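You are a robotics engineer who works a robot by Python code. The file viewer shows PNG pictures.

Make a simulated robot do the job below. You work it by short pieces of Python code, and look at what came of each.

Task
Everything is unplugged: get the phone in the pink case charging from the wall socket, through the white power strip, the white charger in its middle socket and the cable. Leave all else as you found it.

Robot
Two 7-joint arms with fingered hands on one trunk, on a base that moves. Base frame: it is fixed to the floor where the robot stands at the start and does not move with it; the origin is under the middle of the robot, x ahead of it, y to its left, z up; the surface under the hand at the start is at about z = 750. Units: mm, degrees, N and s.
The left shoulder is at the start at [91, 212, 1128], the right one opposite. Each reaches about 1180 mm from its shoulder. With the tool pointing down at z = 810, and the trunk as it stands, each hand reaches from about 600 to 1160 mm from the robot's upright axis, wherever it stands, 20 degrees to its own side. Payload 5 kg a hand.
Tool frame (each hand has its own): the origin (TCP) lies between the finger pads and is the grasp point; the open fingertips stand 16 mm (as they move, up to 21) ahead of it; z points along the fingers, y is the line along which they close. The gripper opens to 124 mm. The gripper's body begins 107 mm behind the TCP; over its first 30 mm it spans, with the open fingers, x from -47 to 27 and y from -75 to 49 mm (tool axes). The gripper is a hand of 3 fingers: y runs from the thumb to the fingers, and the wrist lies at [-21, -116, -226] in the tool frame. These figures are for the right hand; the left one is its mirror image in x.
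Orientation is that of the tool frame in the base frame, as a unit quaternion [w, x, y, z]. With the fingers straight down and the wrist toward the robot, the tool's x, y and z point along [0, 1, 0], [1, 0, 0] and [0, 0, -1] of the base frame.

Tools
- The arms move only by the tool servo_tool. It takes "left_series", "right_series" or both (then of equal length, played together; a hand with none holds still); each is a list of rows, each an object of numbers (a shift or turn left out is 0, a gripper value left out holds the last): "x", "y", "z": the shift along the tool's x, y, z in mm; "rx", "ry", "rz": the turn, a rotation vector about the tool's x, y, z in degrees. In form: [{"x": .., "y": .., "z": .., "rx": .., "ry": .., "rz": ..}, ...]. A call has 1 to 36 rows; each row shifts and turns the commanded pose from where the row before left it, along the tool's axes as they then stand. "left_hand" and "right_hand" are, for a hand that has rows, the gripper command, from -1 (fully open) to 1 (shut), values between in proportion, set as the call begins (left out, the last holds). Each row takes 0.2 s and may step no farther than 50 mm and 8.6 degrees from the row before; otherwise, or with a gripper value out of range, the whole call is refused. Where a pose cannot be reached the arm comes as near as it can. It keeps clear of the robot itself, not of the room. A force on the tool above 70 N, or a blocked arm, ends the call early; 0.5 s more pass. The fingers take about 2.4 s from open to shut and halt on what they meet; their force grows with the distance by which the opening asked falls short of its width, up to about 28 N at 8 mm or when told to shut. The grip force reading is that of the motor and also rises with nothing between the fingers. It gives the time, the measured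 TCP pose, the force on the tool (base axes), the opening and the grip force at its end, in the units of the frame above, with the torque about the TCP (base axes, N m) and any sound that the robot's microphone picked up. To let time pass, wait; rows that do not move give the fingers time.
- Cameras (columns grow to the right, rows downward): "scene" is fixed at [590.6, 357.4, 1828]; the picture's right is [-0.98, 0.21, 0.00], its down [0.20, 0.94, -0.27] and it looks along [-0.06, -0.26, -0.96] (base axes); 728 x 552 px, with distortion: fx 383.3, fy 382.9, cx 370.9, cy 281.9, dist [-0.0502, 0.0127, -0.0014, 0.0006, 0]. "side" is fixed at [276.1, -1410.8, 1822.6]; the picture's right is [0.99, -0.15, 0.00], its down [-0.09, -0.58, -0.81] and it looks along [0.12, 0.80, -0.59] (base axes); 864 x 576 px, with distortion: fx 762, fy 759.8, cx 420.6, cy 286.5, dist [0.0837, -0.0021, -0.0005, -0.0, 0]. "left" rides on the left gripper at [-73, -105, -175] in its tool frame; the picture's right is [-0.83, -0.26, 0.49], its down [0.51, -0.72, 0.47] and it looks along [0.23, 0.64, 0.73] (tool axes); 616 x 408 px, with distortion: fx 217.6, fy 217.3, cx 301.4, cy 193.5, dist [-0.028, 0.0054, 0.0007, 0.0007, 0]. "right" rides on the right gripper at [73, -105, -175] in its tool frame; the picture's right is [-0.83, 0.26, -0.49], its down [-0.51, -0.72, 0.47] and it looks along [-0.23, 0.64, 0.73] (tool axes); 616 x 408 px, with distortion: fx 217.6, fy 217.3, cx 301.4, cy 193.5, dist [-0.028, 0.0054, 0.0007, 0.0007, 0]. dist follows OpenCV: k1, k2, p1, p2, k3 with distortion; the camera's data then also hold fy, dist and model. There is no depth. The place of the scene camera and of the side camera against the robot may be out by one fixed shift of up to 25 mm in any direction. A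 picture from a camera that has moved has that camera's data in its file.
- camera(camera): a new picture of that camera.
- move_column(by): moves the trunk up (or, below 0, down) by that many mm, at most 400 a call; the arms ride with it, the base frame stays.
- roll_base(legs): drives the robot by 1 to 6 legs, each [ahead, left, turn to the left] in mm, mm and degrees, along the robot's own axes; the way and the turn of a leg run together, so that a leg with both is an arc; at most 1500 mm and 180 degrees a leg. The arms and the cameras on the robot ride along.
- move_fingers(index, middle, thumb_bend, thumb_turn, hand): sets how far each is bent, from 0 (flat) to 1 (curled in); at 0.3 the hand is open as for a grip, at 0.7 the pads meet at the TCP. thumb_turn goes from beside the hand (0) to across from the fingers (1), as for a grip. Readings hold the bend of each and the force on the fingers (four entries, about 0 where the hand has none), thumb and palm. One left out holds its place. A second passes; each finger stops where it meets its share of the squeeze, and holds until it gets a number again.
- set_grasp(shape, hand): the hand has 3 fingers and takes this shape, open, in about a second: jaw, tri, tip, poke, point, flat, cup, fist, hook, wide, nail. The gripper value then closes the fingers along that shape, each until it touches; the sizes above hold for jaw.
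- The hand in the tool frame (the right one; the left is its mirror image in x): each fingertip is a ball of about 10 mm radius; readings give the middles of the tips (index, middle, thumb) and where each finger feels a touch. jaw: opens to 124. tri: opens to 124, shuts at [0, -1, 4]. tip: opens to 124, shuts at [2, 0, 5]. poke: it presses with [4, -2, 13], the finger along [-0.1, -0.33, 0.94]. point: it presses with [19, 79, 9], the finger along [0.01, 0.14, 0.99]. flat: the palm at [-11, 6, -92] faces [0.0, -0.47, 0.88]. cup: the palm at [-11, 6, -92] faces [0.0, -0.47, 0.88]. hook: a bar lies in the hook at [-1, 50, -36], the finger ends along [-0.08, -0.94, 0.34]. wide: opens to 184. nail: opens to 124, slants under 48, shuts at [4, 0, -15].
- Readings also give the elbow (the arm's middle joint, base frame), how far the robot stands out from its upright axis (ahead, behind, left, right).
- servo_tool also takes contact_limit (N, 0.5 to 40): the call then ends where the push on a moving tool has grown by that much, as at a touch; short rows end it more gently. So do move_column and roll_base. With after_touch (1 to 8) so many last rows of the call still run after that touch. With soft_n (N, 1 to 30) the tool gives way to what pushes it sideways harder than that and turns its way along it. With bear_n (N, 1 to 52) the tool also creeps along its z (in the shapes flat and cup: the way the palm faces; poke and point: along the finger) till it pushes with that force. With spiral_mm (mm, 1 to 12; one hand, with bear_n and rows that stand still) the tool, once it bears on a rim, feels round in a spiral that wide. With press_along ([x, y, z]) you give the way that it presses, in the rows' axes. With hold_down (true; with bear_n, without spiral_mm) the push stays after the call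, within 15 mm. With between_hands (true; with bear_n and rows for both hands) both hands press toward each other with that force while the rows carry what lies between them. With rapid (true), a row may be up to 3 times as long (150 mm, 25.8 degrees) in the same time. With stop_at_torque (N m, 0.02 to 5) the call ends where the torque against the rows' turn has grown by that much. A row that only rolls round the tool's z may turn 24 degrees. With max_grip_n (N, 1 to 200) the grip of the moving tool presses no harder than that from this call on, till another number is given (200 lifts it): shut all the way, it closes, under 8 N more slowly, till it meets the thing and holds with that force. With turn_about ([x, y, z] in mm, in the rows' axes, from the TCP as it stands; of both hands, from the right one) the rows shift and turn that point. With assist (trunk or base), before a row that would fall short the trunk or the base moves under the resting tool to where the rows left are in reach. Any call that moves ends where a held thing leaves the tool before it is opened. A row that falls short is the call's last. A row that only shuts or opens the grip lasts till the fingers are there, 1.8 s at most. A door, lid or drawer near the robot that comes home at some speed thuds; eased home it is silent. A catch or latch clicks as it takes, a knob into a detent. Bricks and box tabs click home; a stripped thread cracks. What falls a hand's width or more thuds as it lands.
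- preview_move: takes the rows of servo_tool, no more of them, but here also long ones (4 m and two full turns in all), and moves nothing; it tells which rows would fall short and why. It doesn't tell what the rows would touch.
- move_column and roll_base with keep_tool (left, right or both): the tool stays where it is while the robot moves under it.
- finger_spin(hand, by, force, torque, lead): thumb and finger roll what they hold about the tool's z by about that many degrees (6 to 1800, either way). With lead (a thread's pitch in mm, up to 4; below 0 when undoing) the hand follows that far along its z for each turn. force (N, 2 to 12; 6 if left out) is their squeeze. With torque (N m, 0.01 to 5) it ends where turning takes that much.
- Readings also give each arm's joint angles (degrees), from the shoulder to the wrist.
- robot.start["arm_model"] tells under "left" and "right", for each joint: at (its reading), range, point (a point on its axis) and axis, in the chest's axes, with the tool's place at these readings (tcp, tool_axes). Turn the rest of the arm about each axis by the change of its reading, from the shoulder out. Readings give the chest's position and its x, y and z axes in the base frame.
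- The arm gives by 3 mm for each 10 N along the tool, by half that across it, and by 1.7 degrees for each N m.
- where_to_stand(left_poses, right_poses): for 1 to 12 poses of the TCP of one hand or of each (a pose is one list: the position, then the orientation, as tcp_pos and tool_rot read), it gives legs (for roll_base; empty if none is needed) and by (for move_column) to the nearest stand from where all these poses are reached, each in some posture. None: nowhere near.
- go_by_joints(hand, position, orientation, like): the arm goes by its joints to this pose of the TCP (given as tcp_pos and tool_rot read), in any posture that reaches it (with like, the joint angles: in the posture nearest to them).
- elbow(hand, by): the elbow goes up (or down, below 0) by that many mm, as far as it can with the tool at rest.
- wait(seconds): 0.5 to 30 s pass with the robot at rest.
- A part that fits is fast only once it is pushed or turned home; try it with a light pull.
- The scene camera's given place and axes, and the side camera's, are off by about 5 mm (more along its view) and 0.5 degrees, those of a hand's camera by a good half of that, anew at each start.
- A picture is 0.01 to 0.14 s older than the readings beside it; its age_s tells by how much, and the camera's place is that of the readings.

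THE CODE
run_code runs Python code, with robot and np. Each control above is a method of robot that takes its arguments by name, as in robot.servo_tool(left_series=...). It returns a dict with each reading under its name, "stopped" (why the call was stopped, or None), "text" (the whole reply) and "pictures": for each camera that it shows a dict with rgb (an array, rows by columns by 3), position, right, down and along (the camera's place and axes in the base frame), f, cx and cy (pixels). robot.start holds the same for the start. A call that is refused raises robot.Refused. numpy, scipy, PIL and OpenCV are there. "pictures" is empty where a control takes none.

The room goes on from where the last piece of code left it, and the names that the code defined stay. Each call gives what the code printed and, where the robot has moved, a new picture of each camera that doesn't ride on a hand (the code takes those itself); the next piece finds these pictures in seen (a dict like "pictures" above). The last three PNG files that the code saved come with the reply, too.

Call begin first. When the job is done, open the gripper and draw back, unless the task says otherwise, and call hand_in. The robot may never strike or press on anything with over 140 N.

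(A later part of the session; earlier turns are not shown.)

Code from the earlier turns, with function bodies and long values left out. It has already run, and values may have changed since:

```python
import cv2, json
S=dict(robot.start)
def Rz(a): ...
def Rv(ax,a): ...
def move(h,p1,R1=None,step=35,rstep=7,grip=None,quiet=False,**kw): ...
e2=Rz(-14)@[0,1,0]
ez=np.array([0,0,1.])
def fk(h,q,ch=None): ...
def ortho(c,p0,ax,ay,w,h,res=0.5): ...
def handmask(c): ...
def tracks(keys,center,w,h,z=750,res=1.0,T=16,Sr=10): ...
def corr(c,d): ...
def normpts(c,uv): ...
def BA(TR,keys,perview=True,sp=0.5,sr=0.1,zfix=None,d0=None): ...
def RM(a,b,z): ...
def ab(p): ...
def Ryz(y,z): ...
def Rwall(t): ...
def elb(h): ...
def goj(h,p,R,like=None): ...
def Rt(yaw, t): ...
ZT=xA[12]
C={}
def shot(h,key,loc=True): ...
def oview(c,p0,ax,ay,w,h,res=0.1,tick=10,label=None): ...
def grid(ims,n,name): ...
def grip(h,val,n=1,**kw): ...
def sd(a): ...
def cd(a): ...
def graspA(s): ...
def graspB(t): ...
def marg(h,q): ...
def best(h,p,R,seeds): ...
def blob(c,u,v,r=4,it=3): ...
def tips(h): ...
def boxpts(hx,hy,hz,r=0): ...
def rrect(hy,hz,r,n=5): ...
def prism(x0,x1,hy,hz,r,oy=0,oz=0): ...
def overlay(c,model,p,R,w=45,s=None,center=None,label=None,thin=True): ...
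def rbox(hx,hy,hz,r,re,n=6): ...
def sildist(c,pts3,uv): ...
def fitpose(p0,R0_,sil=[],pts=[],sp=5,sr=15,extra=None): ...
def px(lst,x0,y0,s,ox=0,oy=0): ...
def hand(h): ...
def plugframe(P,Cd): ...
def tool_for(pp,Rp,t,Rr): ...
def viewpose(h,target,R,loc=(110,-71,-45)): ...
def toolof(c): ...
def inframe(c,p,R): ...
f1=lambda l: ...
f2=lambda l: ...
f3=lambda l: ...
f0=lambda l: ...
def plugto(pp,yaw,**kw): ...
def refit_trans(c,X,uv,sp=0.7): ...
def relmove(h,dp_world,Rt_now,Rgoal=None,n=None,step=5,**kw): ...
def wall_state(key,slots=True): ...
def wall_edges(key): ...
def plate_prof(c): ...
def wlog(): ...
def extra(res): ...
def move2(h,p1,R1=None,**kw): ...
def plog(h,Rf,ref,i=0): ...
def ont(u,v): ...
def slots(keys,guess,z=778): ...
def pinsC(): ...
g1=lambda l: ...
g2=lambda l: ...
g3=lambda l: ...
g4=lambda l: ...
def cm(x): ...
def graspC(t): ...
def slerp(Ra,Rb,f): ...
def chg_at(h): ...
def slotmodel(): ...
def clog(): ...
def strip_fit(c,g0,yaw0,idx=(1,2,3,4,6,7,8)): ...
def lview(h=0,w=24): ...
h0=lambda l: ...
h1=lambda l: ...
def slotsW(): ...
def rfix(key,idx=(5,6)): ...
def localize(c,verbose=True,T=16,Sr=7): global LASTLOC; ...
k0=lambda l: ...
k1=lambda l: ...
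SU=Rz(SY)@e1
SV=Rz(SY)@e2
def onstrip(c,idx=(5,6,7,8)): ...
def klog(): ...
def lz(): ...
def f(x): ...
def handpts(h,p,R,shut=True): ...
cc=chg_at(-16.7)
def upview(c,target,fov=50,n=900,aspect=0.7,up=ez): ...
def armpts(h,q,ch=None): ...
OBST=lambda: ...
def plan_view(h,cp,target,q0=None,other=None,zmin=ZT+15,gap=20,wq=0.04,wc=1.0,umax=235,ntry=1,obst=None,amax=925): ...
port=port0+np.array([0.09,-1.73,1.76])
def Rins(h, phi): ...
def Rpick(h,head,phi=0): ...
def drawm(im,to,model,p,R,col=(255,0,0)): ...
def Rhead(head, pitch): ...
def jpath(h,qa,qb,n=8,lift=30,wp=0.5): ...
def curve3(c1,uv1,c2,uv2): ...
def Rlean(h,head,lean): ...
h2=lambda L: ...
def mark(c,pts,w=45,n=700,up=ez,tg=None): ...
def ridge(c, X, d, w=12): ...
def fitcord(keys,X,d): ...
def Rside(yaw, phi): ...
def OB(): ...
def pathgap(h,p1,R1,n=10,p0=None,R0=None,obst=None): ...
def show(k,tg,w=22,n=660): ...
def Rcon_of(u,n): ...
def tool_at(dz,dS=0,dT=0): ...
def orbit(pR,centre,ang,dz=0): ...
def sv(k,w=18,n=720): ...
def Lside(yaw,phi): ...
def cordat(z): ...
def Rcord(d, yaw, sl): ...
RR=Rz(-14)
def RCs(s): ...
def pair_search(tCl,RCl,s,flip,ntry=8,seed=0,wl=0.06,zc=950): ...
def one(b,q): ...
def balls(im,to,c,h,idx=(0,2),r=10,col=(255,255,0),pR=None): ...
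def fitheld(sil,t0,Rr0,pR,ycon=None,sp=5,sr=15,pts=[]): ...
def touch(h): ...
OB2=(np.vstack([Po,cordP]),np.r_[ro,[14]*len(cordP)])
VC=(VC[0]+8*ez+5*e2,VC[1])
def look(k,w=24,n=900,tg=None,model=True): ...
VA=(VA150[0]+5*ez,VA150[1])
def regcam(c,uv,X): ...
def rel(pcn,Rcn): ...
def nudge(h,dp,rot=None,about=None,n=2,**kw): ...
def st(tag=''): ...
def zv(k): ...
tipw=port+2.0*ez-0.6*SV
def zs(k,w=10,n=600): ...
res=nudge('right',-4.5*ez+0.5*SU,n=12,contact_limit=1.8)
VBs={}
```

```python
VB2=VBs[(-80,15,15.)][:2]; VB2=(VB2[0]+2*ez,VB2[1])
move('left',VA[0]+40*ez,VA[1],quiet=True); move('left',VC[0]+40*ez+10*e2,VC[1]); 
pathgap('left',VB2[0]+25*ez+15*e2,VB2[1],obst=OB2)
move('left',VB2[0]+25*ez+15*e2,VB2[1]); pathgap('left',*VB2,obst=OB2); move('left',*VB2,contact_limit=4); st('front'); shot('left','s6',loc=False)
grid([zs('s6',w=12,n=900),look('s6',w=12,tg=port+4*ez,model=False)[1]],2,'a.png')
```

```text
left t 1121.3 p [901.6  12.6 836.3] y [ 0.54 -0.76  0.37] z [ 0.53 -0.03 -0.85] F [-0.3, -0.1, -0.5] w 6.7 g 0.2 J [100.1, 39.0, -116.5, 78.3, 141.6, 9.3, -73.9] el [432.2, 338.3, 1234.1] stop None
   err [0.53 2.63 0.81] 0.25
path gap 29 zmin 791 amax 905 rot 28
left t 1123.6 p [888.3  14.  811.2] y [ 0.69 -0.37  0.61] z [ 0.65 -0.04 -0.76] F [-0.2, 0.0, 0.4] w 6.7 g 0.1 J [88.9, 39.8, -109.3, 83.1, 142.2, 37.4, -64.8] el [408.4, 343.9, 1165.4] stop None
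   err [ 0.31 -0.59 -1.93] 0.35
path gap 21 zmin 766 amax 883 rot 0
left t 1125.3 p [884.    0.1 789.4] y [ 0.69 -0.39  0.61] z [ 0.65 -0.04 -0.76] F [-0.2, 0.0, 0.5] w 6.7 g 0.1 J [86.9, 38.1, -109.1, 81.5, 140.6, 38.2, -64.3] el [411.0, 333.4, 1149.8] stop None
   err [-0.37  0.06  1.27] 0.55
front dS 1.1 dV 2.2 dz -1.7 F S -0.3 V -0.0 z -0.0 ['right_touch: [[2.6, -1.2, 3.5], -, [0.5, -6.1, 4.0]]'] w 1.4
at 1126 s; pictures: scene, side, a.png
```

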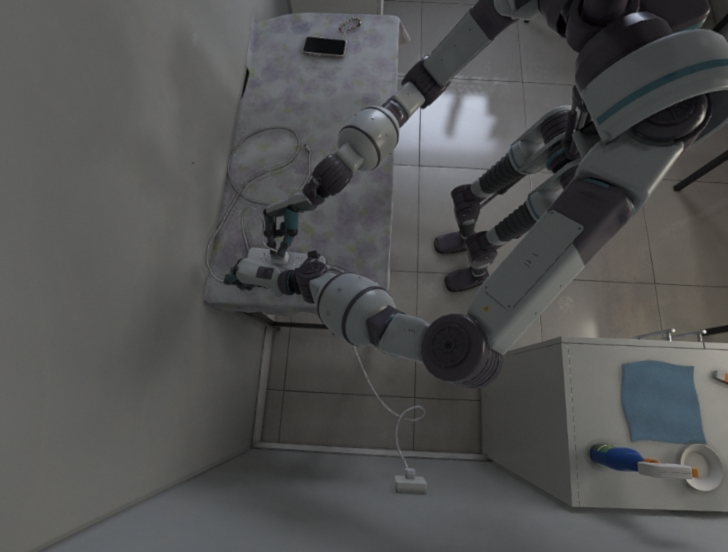

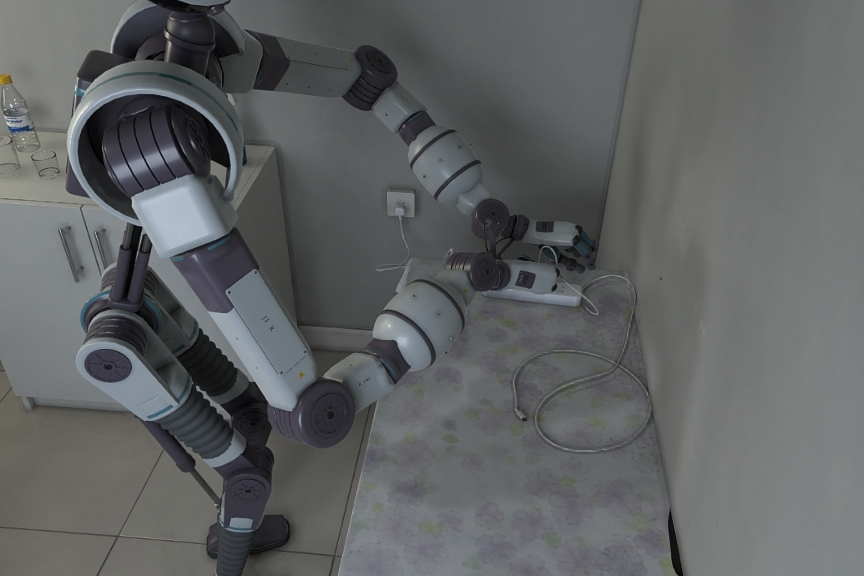

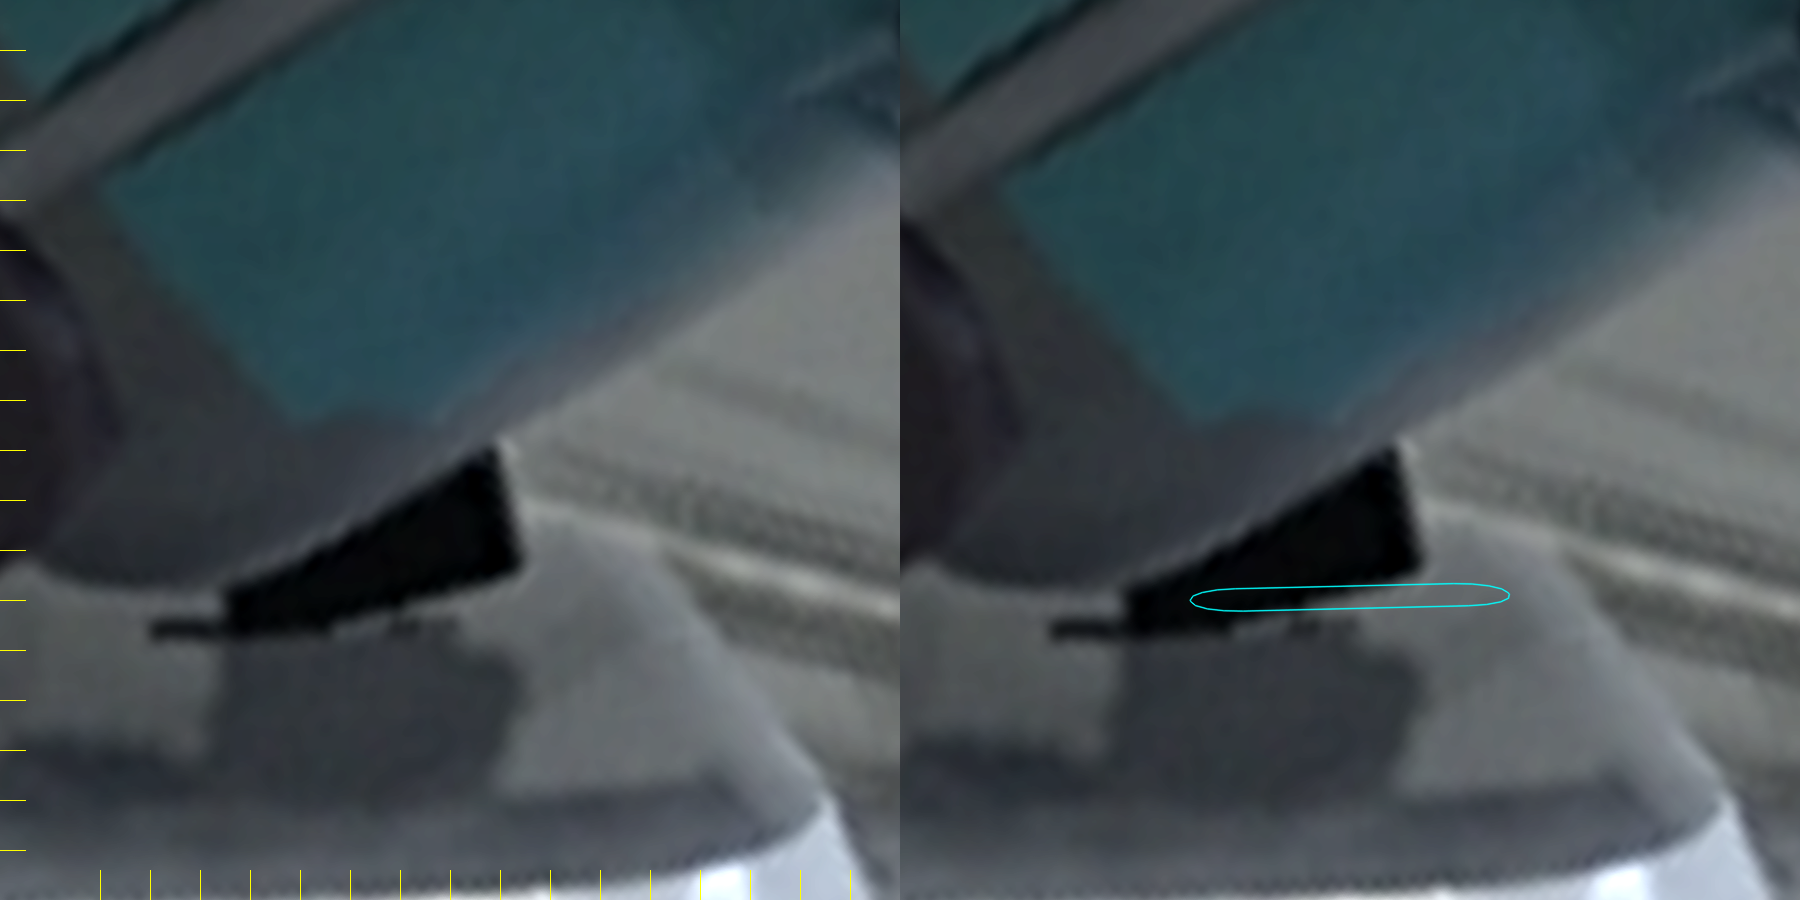

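```python
def zf(k,w=9,n=600,dv=3):
    im,to,b=upview(C[k],port+2*ez+dv*SV,w,n=n,aspect=0.7); m=im.shape[0]
    for x in range(100,n,50): cv2.line(im,(x,m-20),(x,m),(255,255,0),1)
    for y in range(50,m,50): cv2.line(im,(0,y),(25,y),(255,255,0),1)
    cv2.putText(im,k,(30,25),0,0.7,(255,255,0),1)
    return im
nudge('right',-1.5*ez,n=2); st('press'); shot('left','s7',loc=False)
nudge('right',-0.8*SU,n=2); st('-S'); shot('left','s8',loc=False)
grid([zf(k) for k in ('s6','s7','s8')],3,'a.png')
```

```text
press dS 1.7 dV 1.5 dz -3.0 F S -0.2 V -0.0 z 0.3 ['right_touch: [[2.8, -1.2, 4.5], -, [-0.1, -6.7, 3.8]]'] w 1.4
-S dS -0.4 dV 2.1 dz -2.5 F S 0.4 V 0.3 z 0.1 ['right_touch: [[2.4, -0.8, 3.3], -, [-0.1, -5.8, 3.2]]'] w 1.4
at 1131 s; pictures: scene, side, a.png
```

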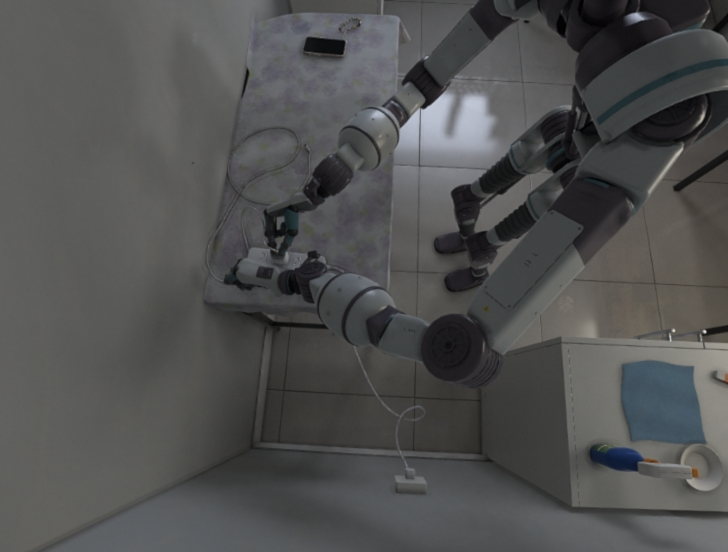

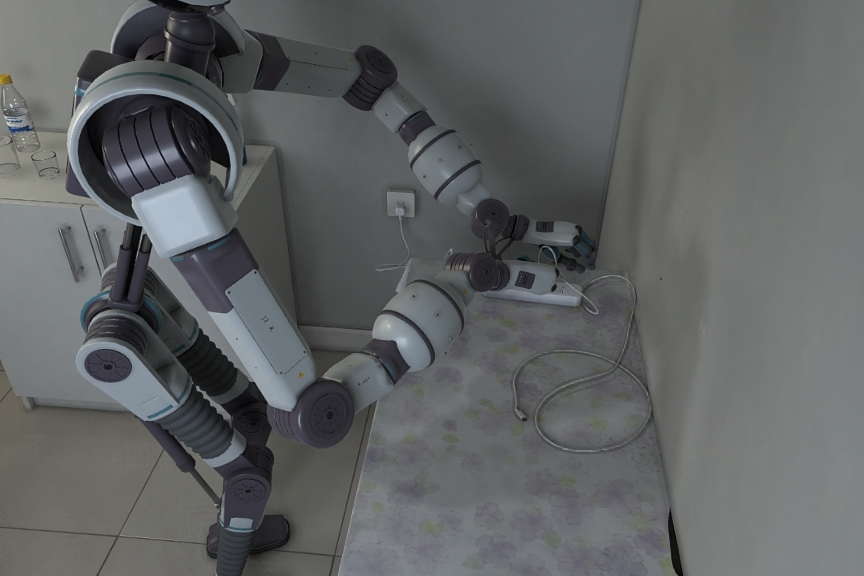

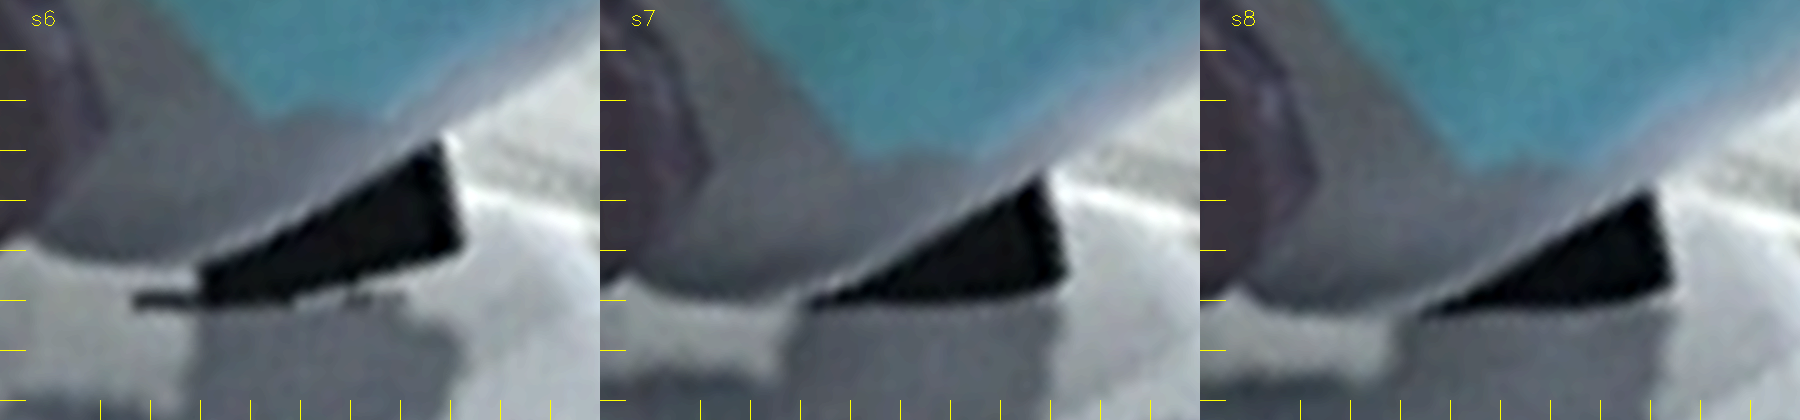

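```python
nudge('right',2.2*SV,n=4); st('+V'); shot('left','s9',loc=False)
nudge('right',-0.3*ez,Rv(SU,5),port+3.5*SV-0.8*ez,n=5); st('rot5'); shot('left','s10',loc=False)
grid([zf(k) for k in ('s8','s9','s10')],3,'a.png')
```

```text
+V dS -0.2 dV 3.6 dz -2.8 F S 0.0 V -0.8 z 0.3 ['right_touch: [[2.8, -1.1, 5.1], -, [0.1, -5.2, 3.1]]'] w 1.4
rot5 dS -0.3 dV 2.1 dz -3.8 F S 0.2 V -0.2 z 1.7 ['right_touch: [[3.3, -0.7, 5.4], -, [0.2, -6.2, 3.0]]'] w 1.4
at 1135 s; pictures: scene, side, a.png
```

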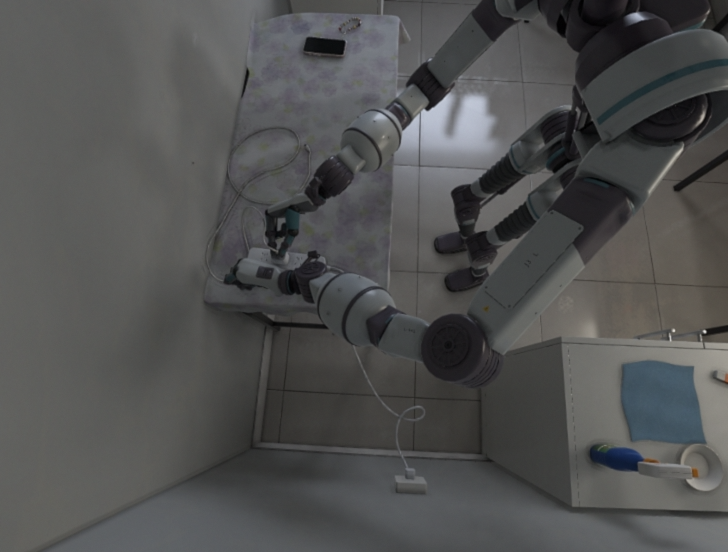

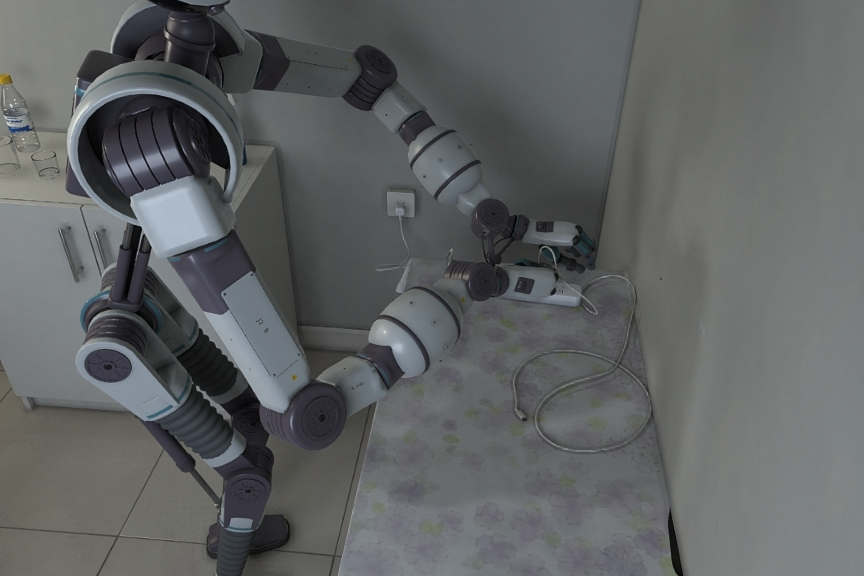

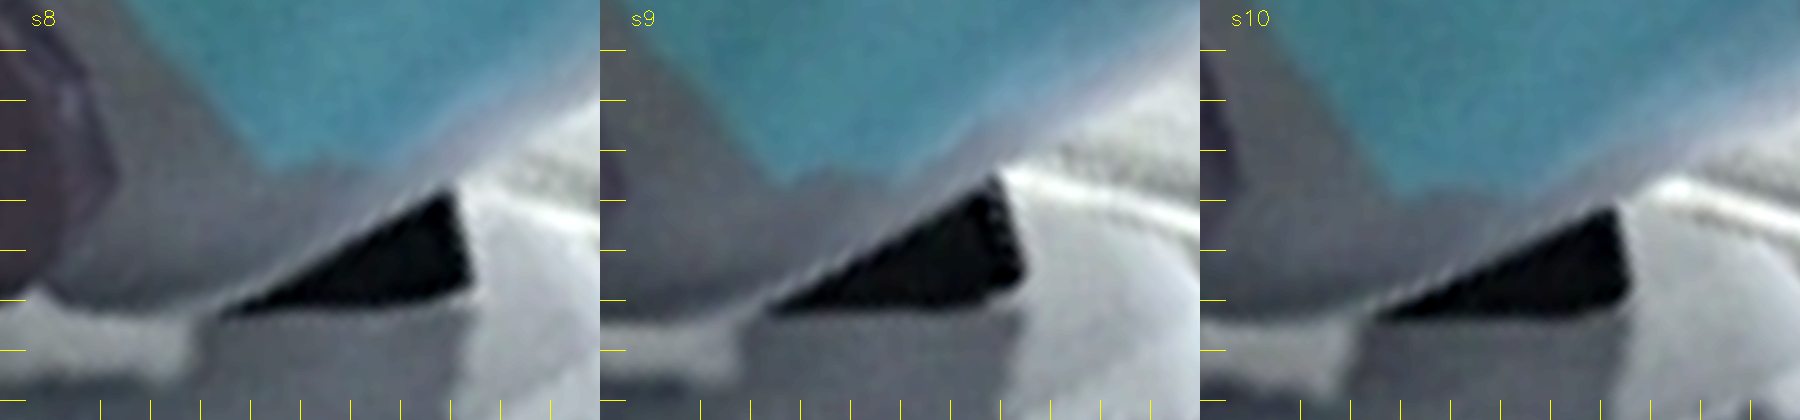

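```python
nudge('right',0.3*ez,Rv(SU,3),port+3*SV+18*ez,n=3); st('swing'); shot('left','s11',loc=False)
nudge('right',0.0*ez,Rv(SU,3),port+3*SV+10*ez,n=3); st('swing2'); shot('left','s12',loc=False)
grid([zf(k) for k in ('s10','s11','s12')],3,'a.png')
```

```text
swing dS -0.3 dV 1.9 dz -3.6 F S 0.1 V 0.0 z 0.8 ['right_touch: [[3.2, -0.6, 4.7], -, [-0.1, -6.1, 3.2]]'] w 1.4
swing2 dS -0.4 dV 2.0 dz -3.5 F S -0.0 V -0.7 z 0.1 ['right_touch: [[3.8, -1.9, 5.3], -, [-0.1, -6.3, 2.9]]'] w 1.4
at 1138 s; pictures: scene, side, a.png
```

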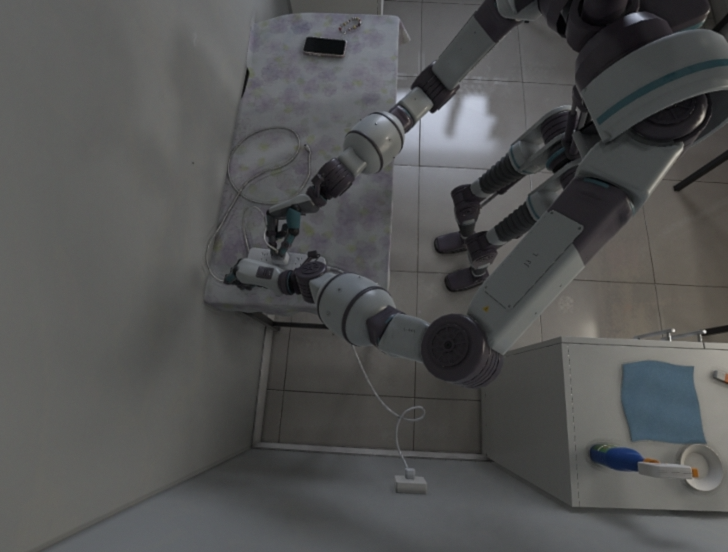

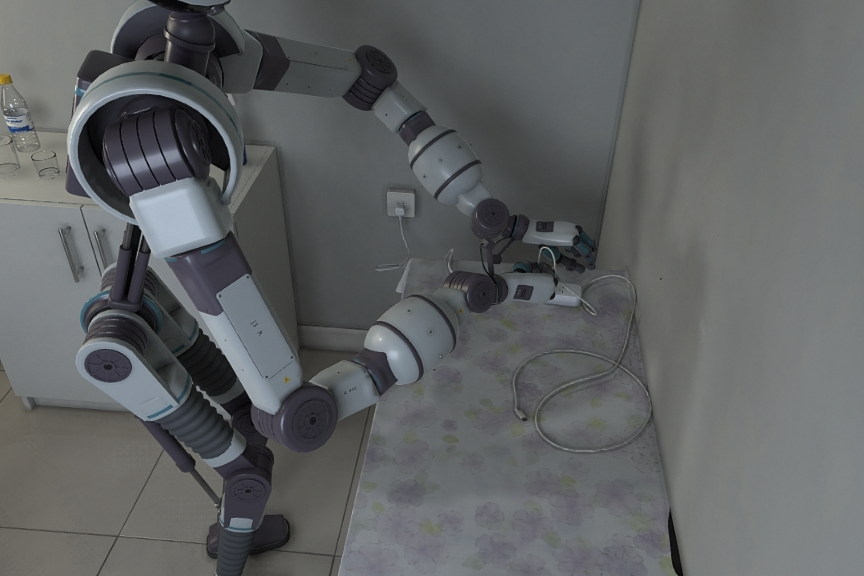

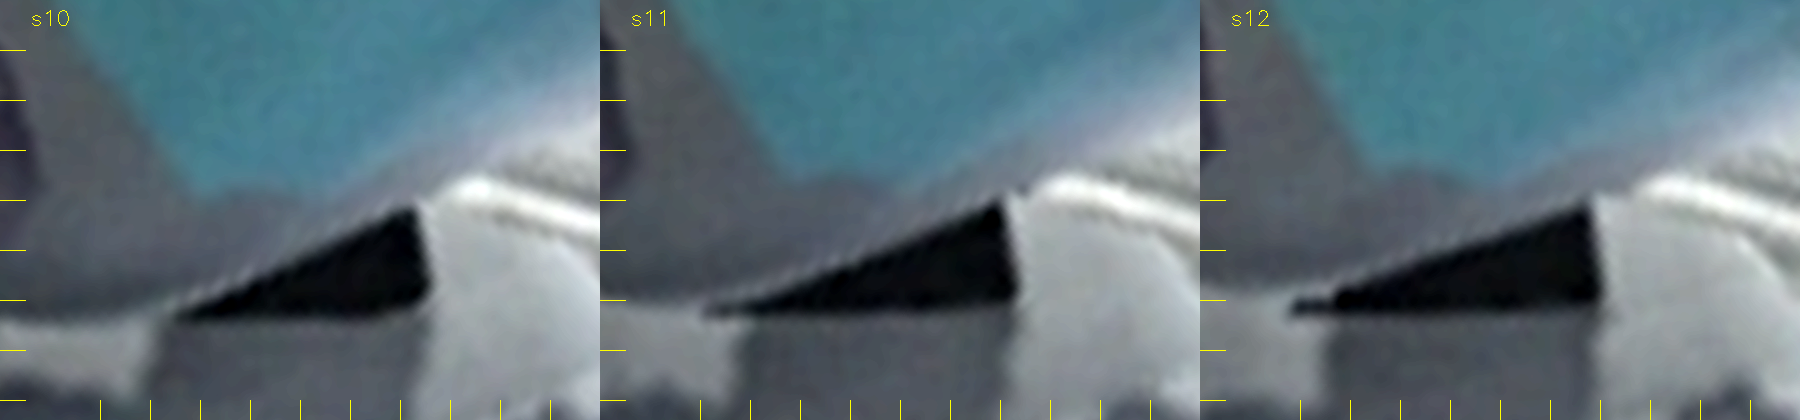

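```python
nudge('right',1.3*SV,n=3); st('+V'); shot('left','s13',loc=False)
grid([zf(k,w=12,dv=4) for k in ('s6','s12','s13')],3,'a.png'); print([C[k]['position'] for k in ('s6','s12','s13')])
```

```text
+V dS -0.4 dV 2.1 dz -3.4 F S -0.2 V -0.4 z -0.1 ['right_touch: [[4.1, -1.2, 4.2], -, [-0.4, -6.6, 3.6]]'] w 1.4
[array([674.19, -22.5 , 840.41]), array([674.29, -22.6 , 840.61]), array([674.19, -22.6 , 840.51])]
at 1139 s; pictures: scene, side, a.png
```

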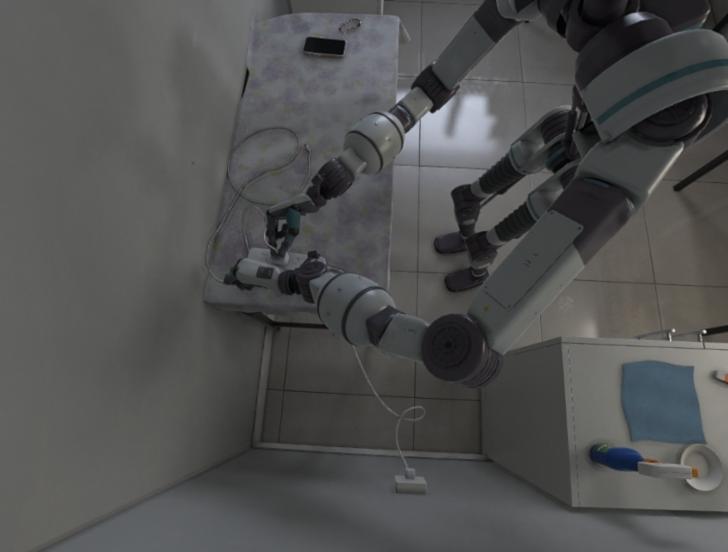

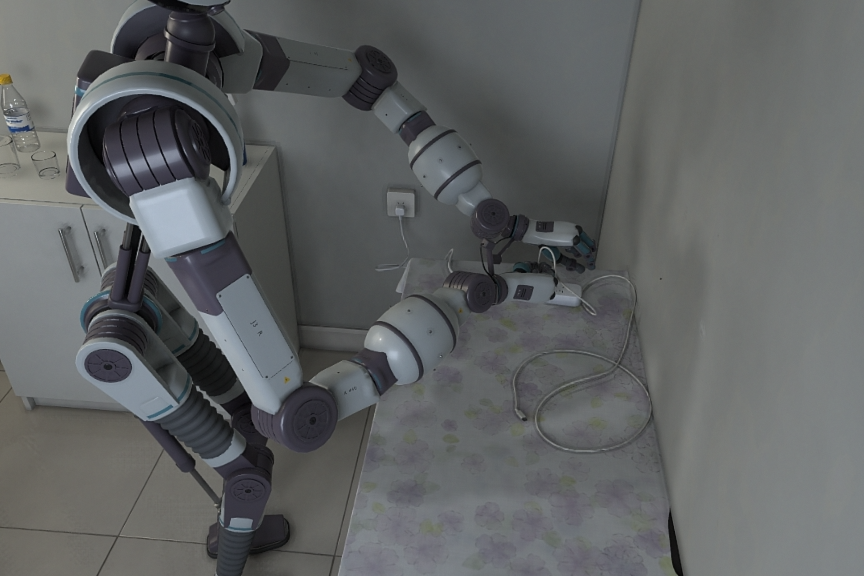

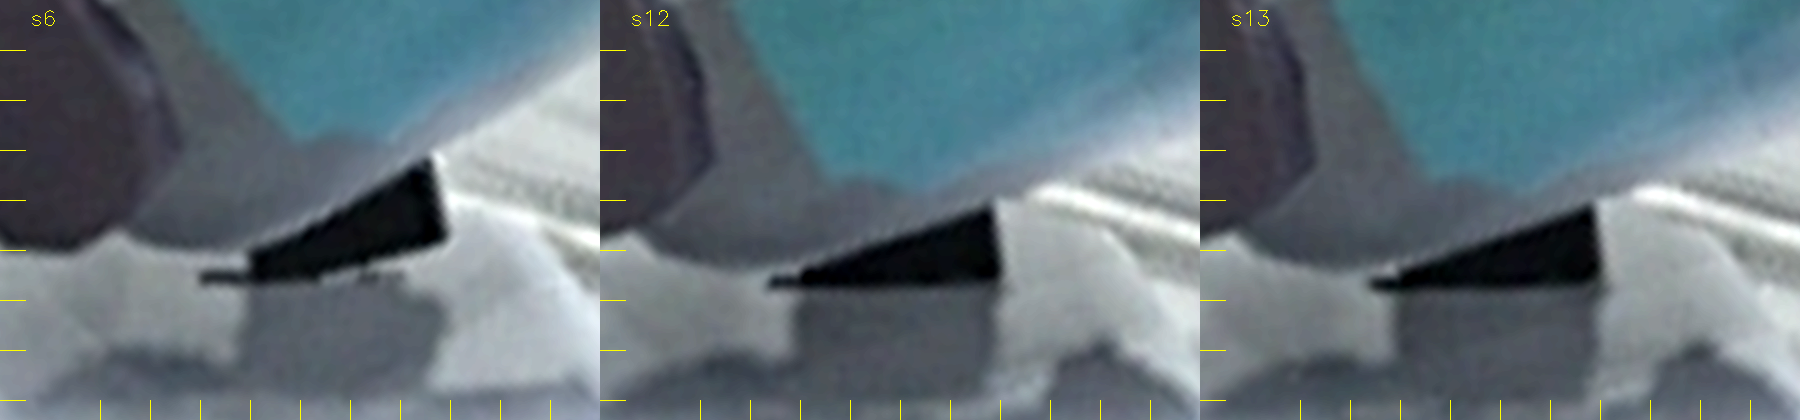

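```python
nudge('right',1.3*SV-0.6*ez,n=3); st('+V'); shot('left','s14',loc=False)
nudge('right',-1.5*ez,Rv(SU,2),port+3*SV+12*ez,n=3); st('down'); shot('left','s15',loc=False)
grid([zf(k,w=12,dv=4) for k in ('s13','s14','s15')],3,'a.png')
```

```text
+V dS -0.7 dV 5.0 dz -5.4 F S 0.0 V -0.8 z 1.9 ['right_touch: [[3.5, -1.1, 5.6], -, [0.3, -6.2, 3.6]]'] w 1.4
down dS -0.7 dV 4.7 dz -4.2 F S 0.2 V -0.3 z 3.9 ['right_touch: [[2.9, -0.2, 4.9], -, [1.0, -6.0, 3.4]]'] w 1.4
at 1143 s; pictures: scene, side, a.png
```

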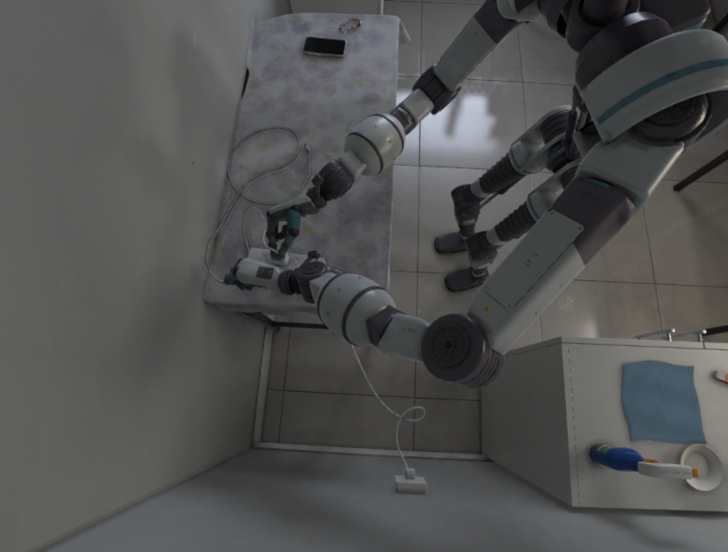

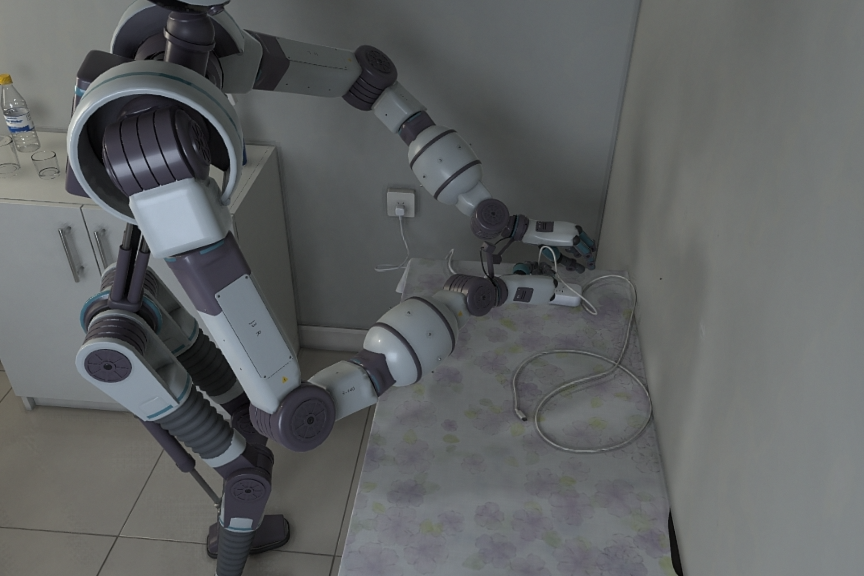

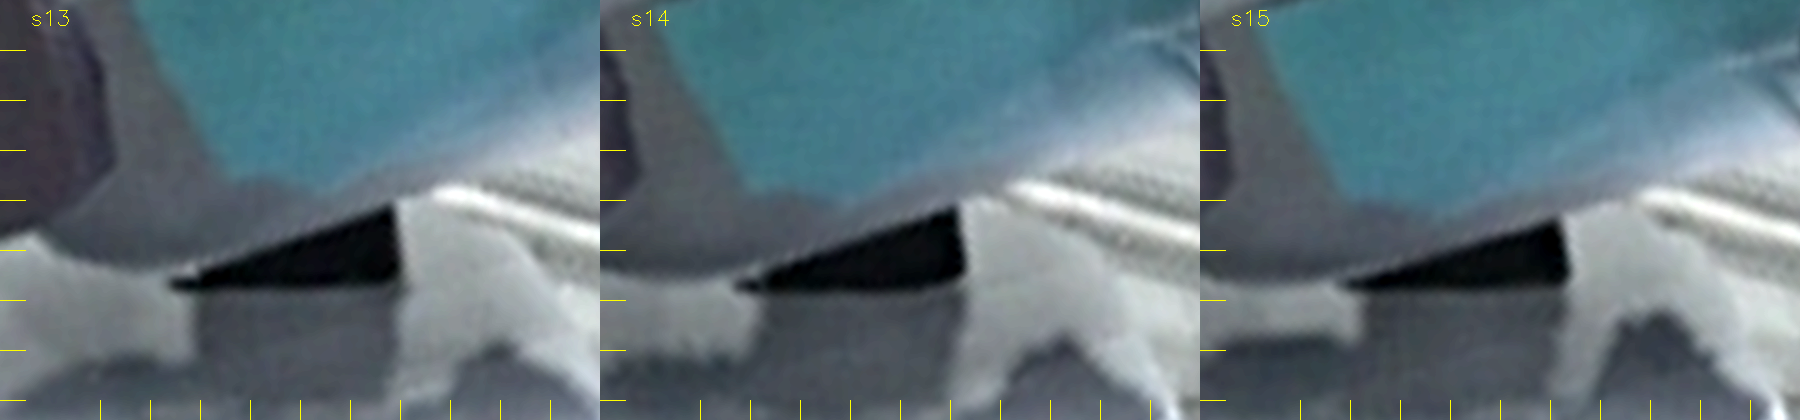

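```python
ims=[]
for k in ('s6','s15'):
    im,to,b=upview(C[k],port-15*ez+5*SV,45,n=900,aspect=1.0); ims.append(im)
g0=cv2.cvtColor(ims[0],cv2.COLOR_RGB2GRAY); g1=cv2.cvtColor(ims[1],cv2.COLOR_RGB2GRAY)
grid([ims[0],ims[1],np.dstack([g0,g1,g1])],2,'a.png')
```

```text
at 1143 s; pictures: a.png
```

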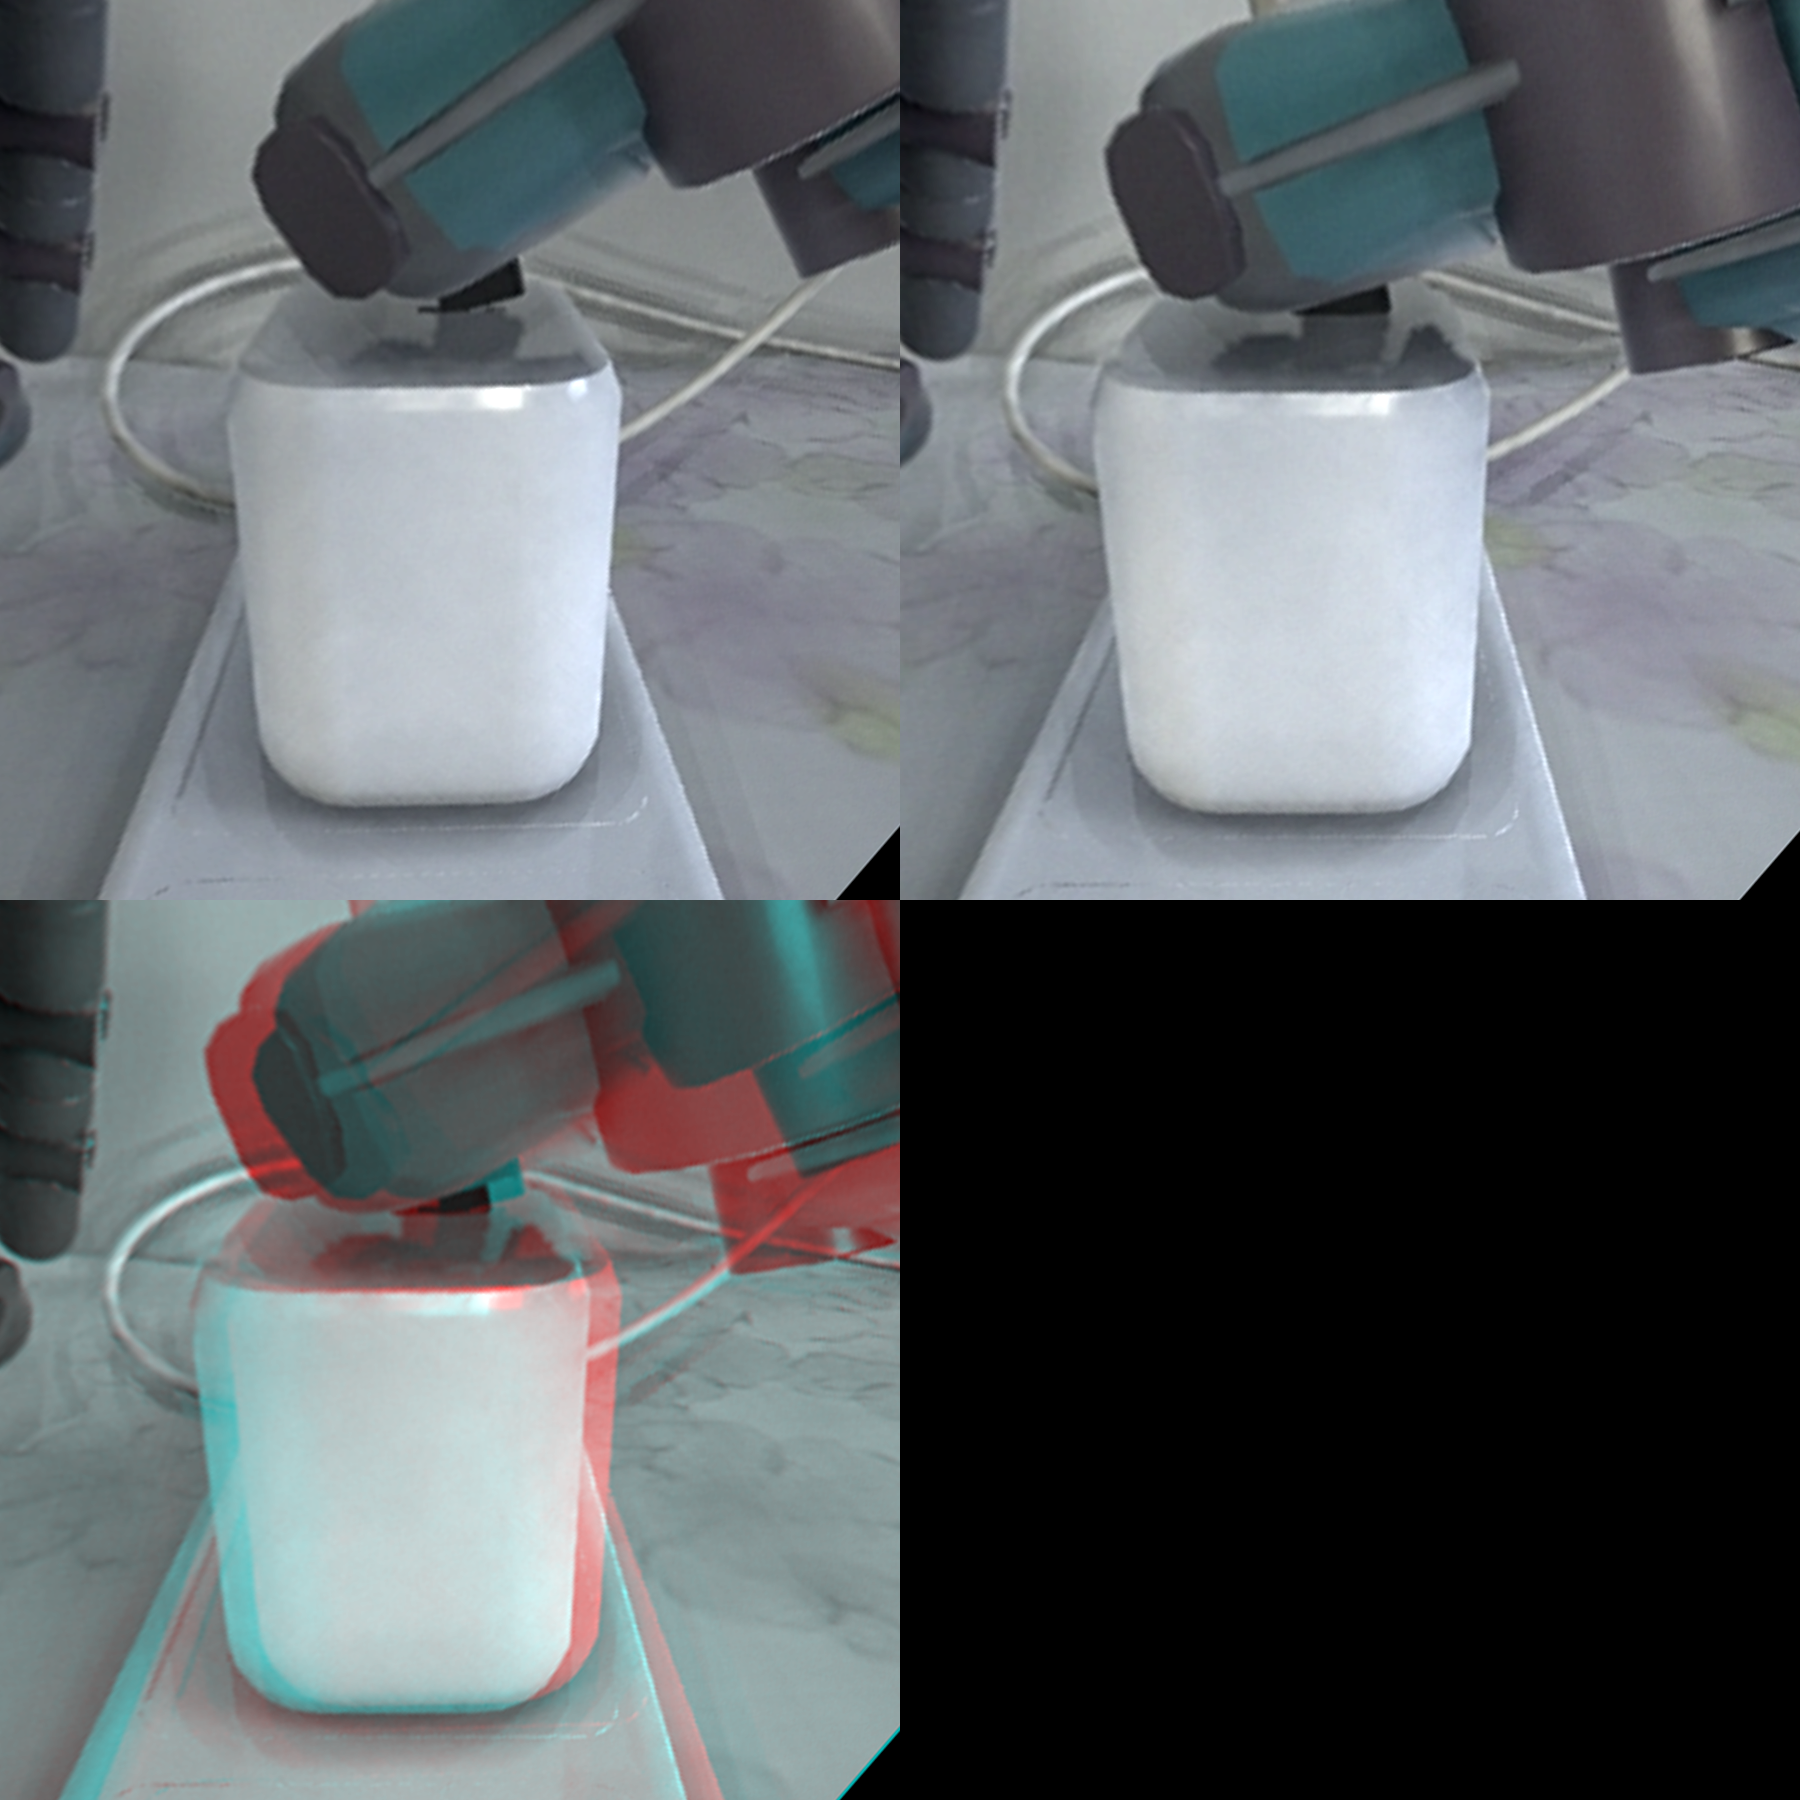

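```python
port=port+2.5*SV; cc=cc+2.5*SV
def zf(k,w=12,n=600,dv=2.5):
    im,to,b=upview(C[k],port+2*ez+dv*SV,w,n=n,aspect=0.7); m=im.shape[0]
    for x in range(100,n,50): cv2.line(im,(x,m-20),(x,m),(255,255,0),1)
    for y in range(50,m,50): cv2.line(im,(0,y),(25,y),(255,255,0),1)
    cv2.putText(im,k,(30,25),0,0.7,(255,255,0),1)
    return im
nudge('right',-1.5*SV+0.3*ez,n=3); st('-V'); shot('left','s16',loc=False)
nudge('right',-1.5*SV,n=3); st('-V'); shot('left','s17',loc=False)
grid([zf(k) for k in ('s15','s16','s17')],3,'a.png')
```

```text
-V dS 0.5 dV 3.2 dz -4.8 F S 0.1 V 1.0 z 4.0 ['right_touch: [[3.5, -1.1, 4.7], -, [0.8, -5.5, 3.3]]'] w 1.4
-V dS 1.1 dV 2.7 dz -4.8 F S 0.3 V 1.7 z 3.1 ['right_touch: [[3.0, -1.4, 5.5], -, [0.9, -5.6, 2.8]]'] w 1.4
at 1148 s; pictures: scene, side, a.png
```

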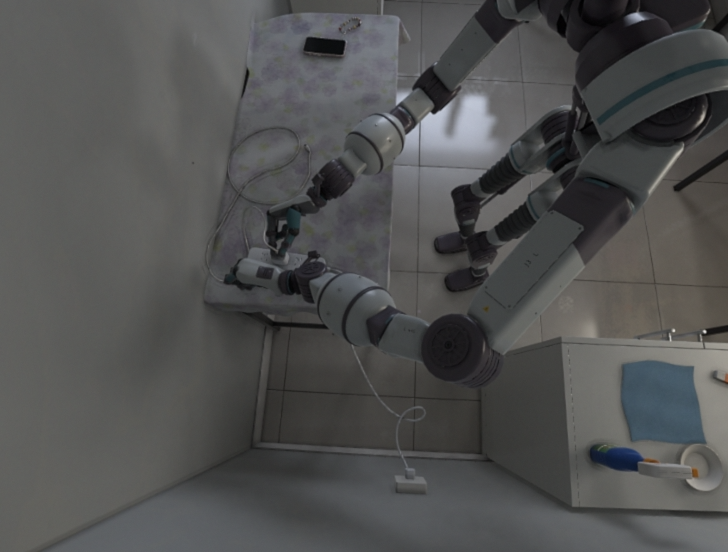

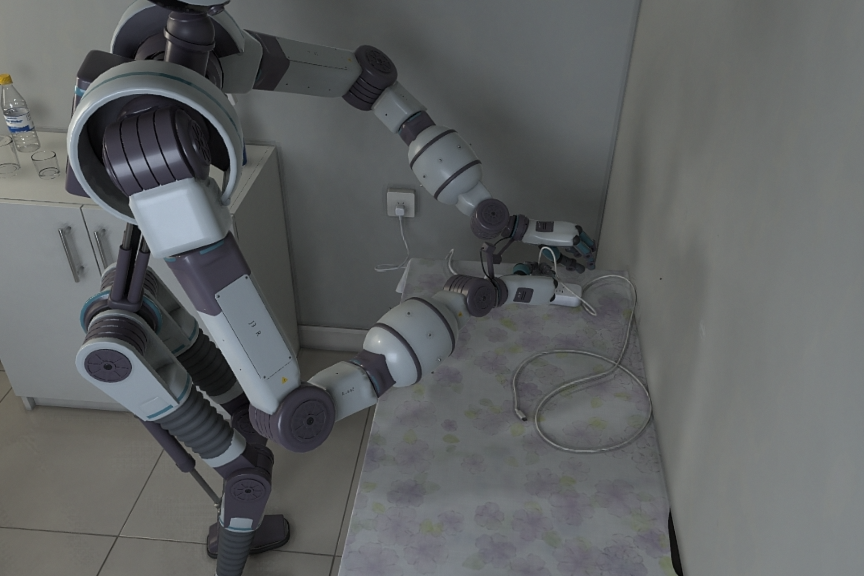

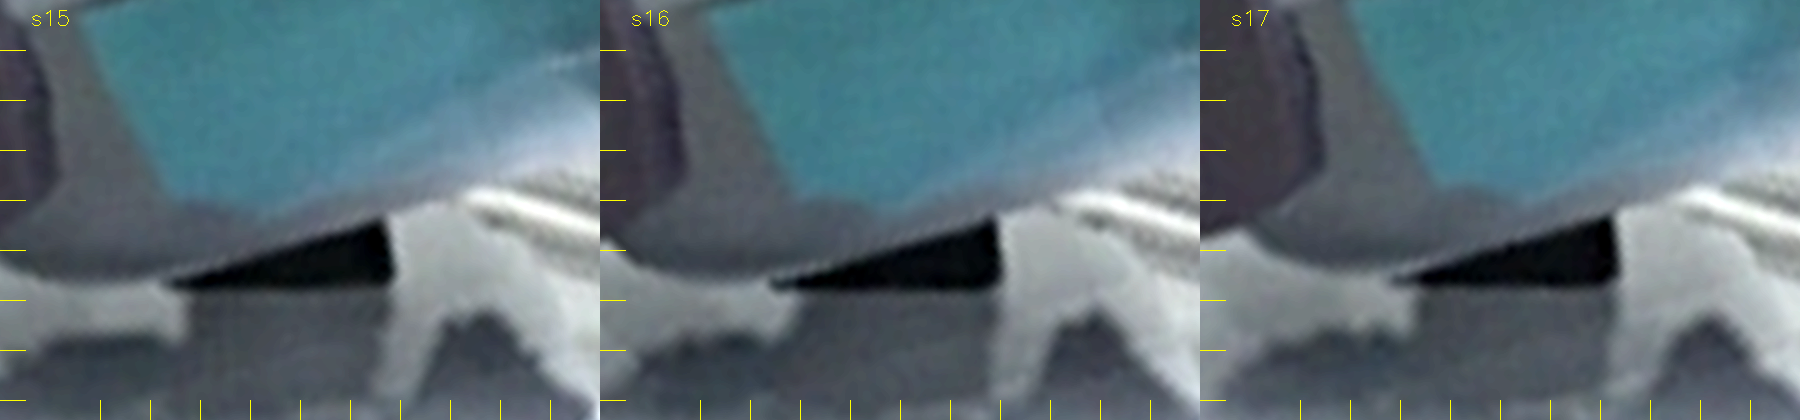

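```python
ks=[]
for i in range(4):
    nudge('right',-1.4*ez-0.1*SV,n=2); st('push%d'%i); k='s18_%d'%i; shot('left',k,loc=False); ks.append(k)
    if S['right_mean force'][2]>8.2: break
grid([zf(k) for k in ['s17']+ks],3,'a.png')
```

```text
push0 dS 0.7 dV 2.6 dz -5.7 F S 0.8 V 2.2 z 5.6 ['right_touch: [[3.0, -1.0, 5.1], -, [0.9, -6.3, 2.1]]'] w 1.4
push1 dS 1.9 dV 2.0 dz -7.2 F S 0.3 V 2.3 z 6.7 ['right_touch: [[3.0, -0.7, 4.9], -, [1.3, -7.2, 4.0]]'] w 0.6
push2 dS 0.8 dV 2.2 dz -8.1 F S 1.1 V 2.0 z 6.7 ['right_touch: [[2.2, -0.6, 5.3], -, [0.9, -6.8, 4.0]]'] w 0.2
push3 dS 0.7 dV 2.1 dz -9.3 F S -0.9 V 2.5 z 5.3 ['right_touch: [[3.2, -1.6, 5.3], -, [-0.5, -7.6, 3.4]]'] w 0.2
at 1155 s; pictures: scene, side, a.png
```

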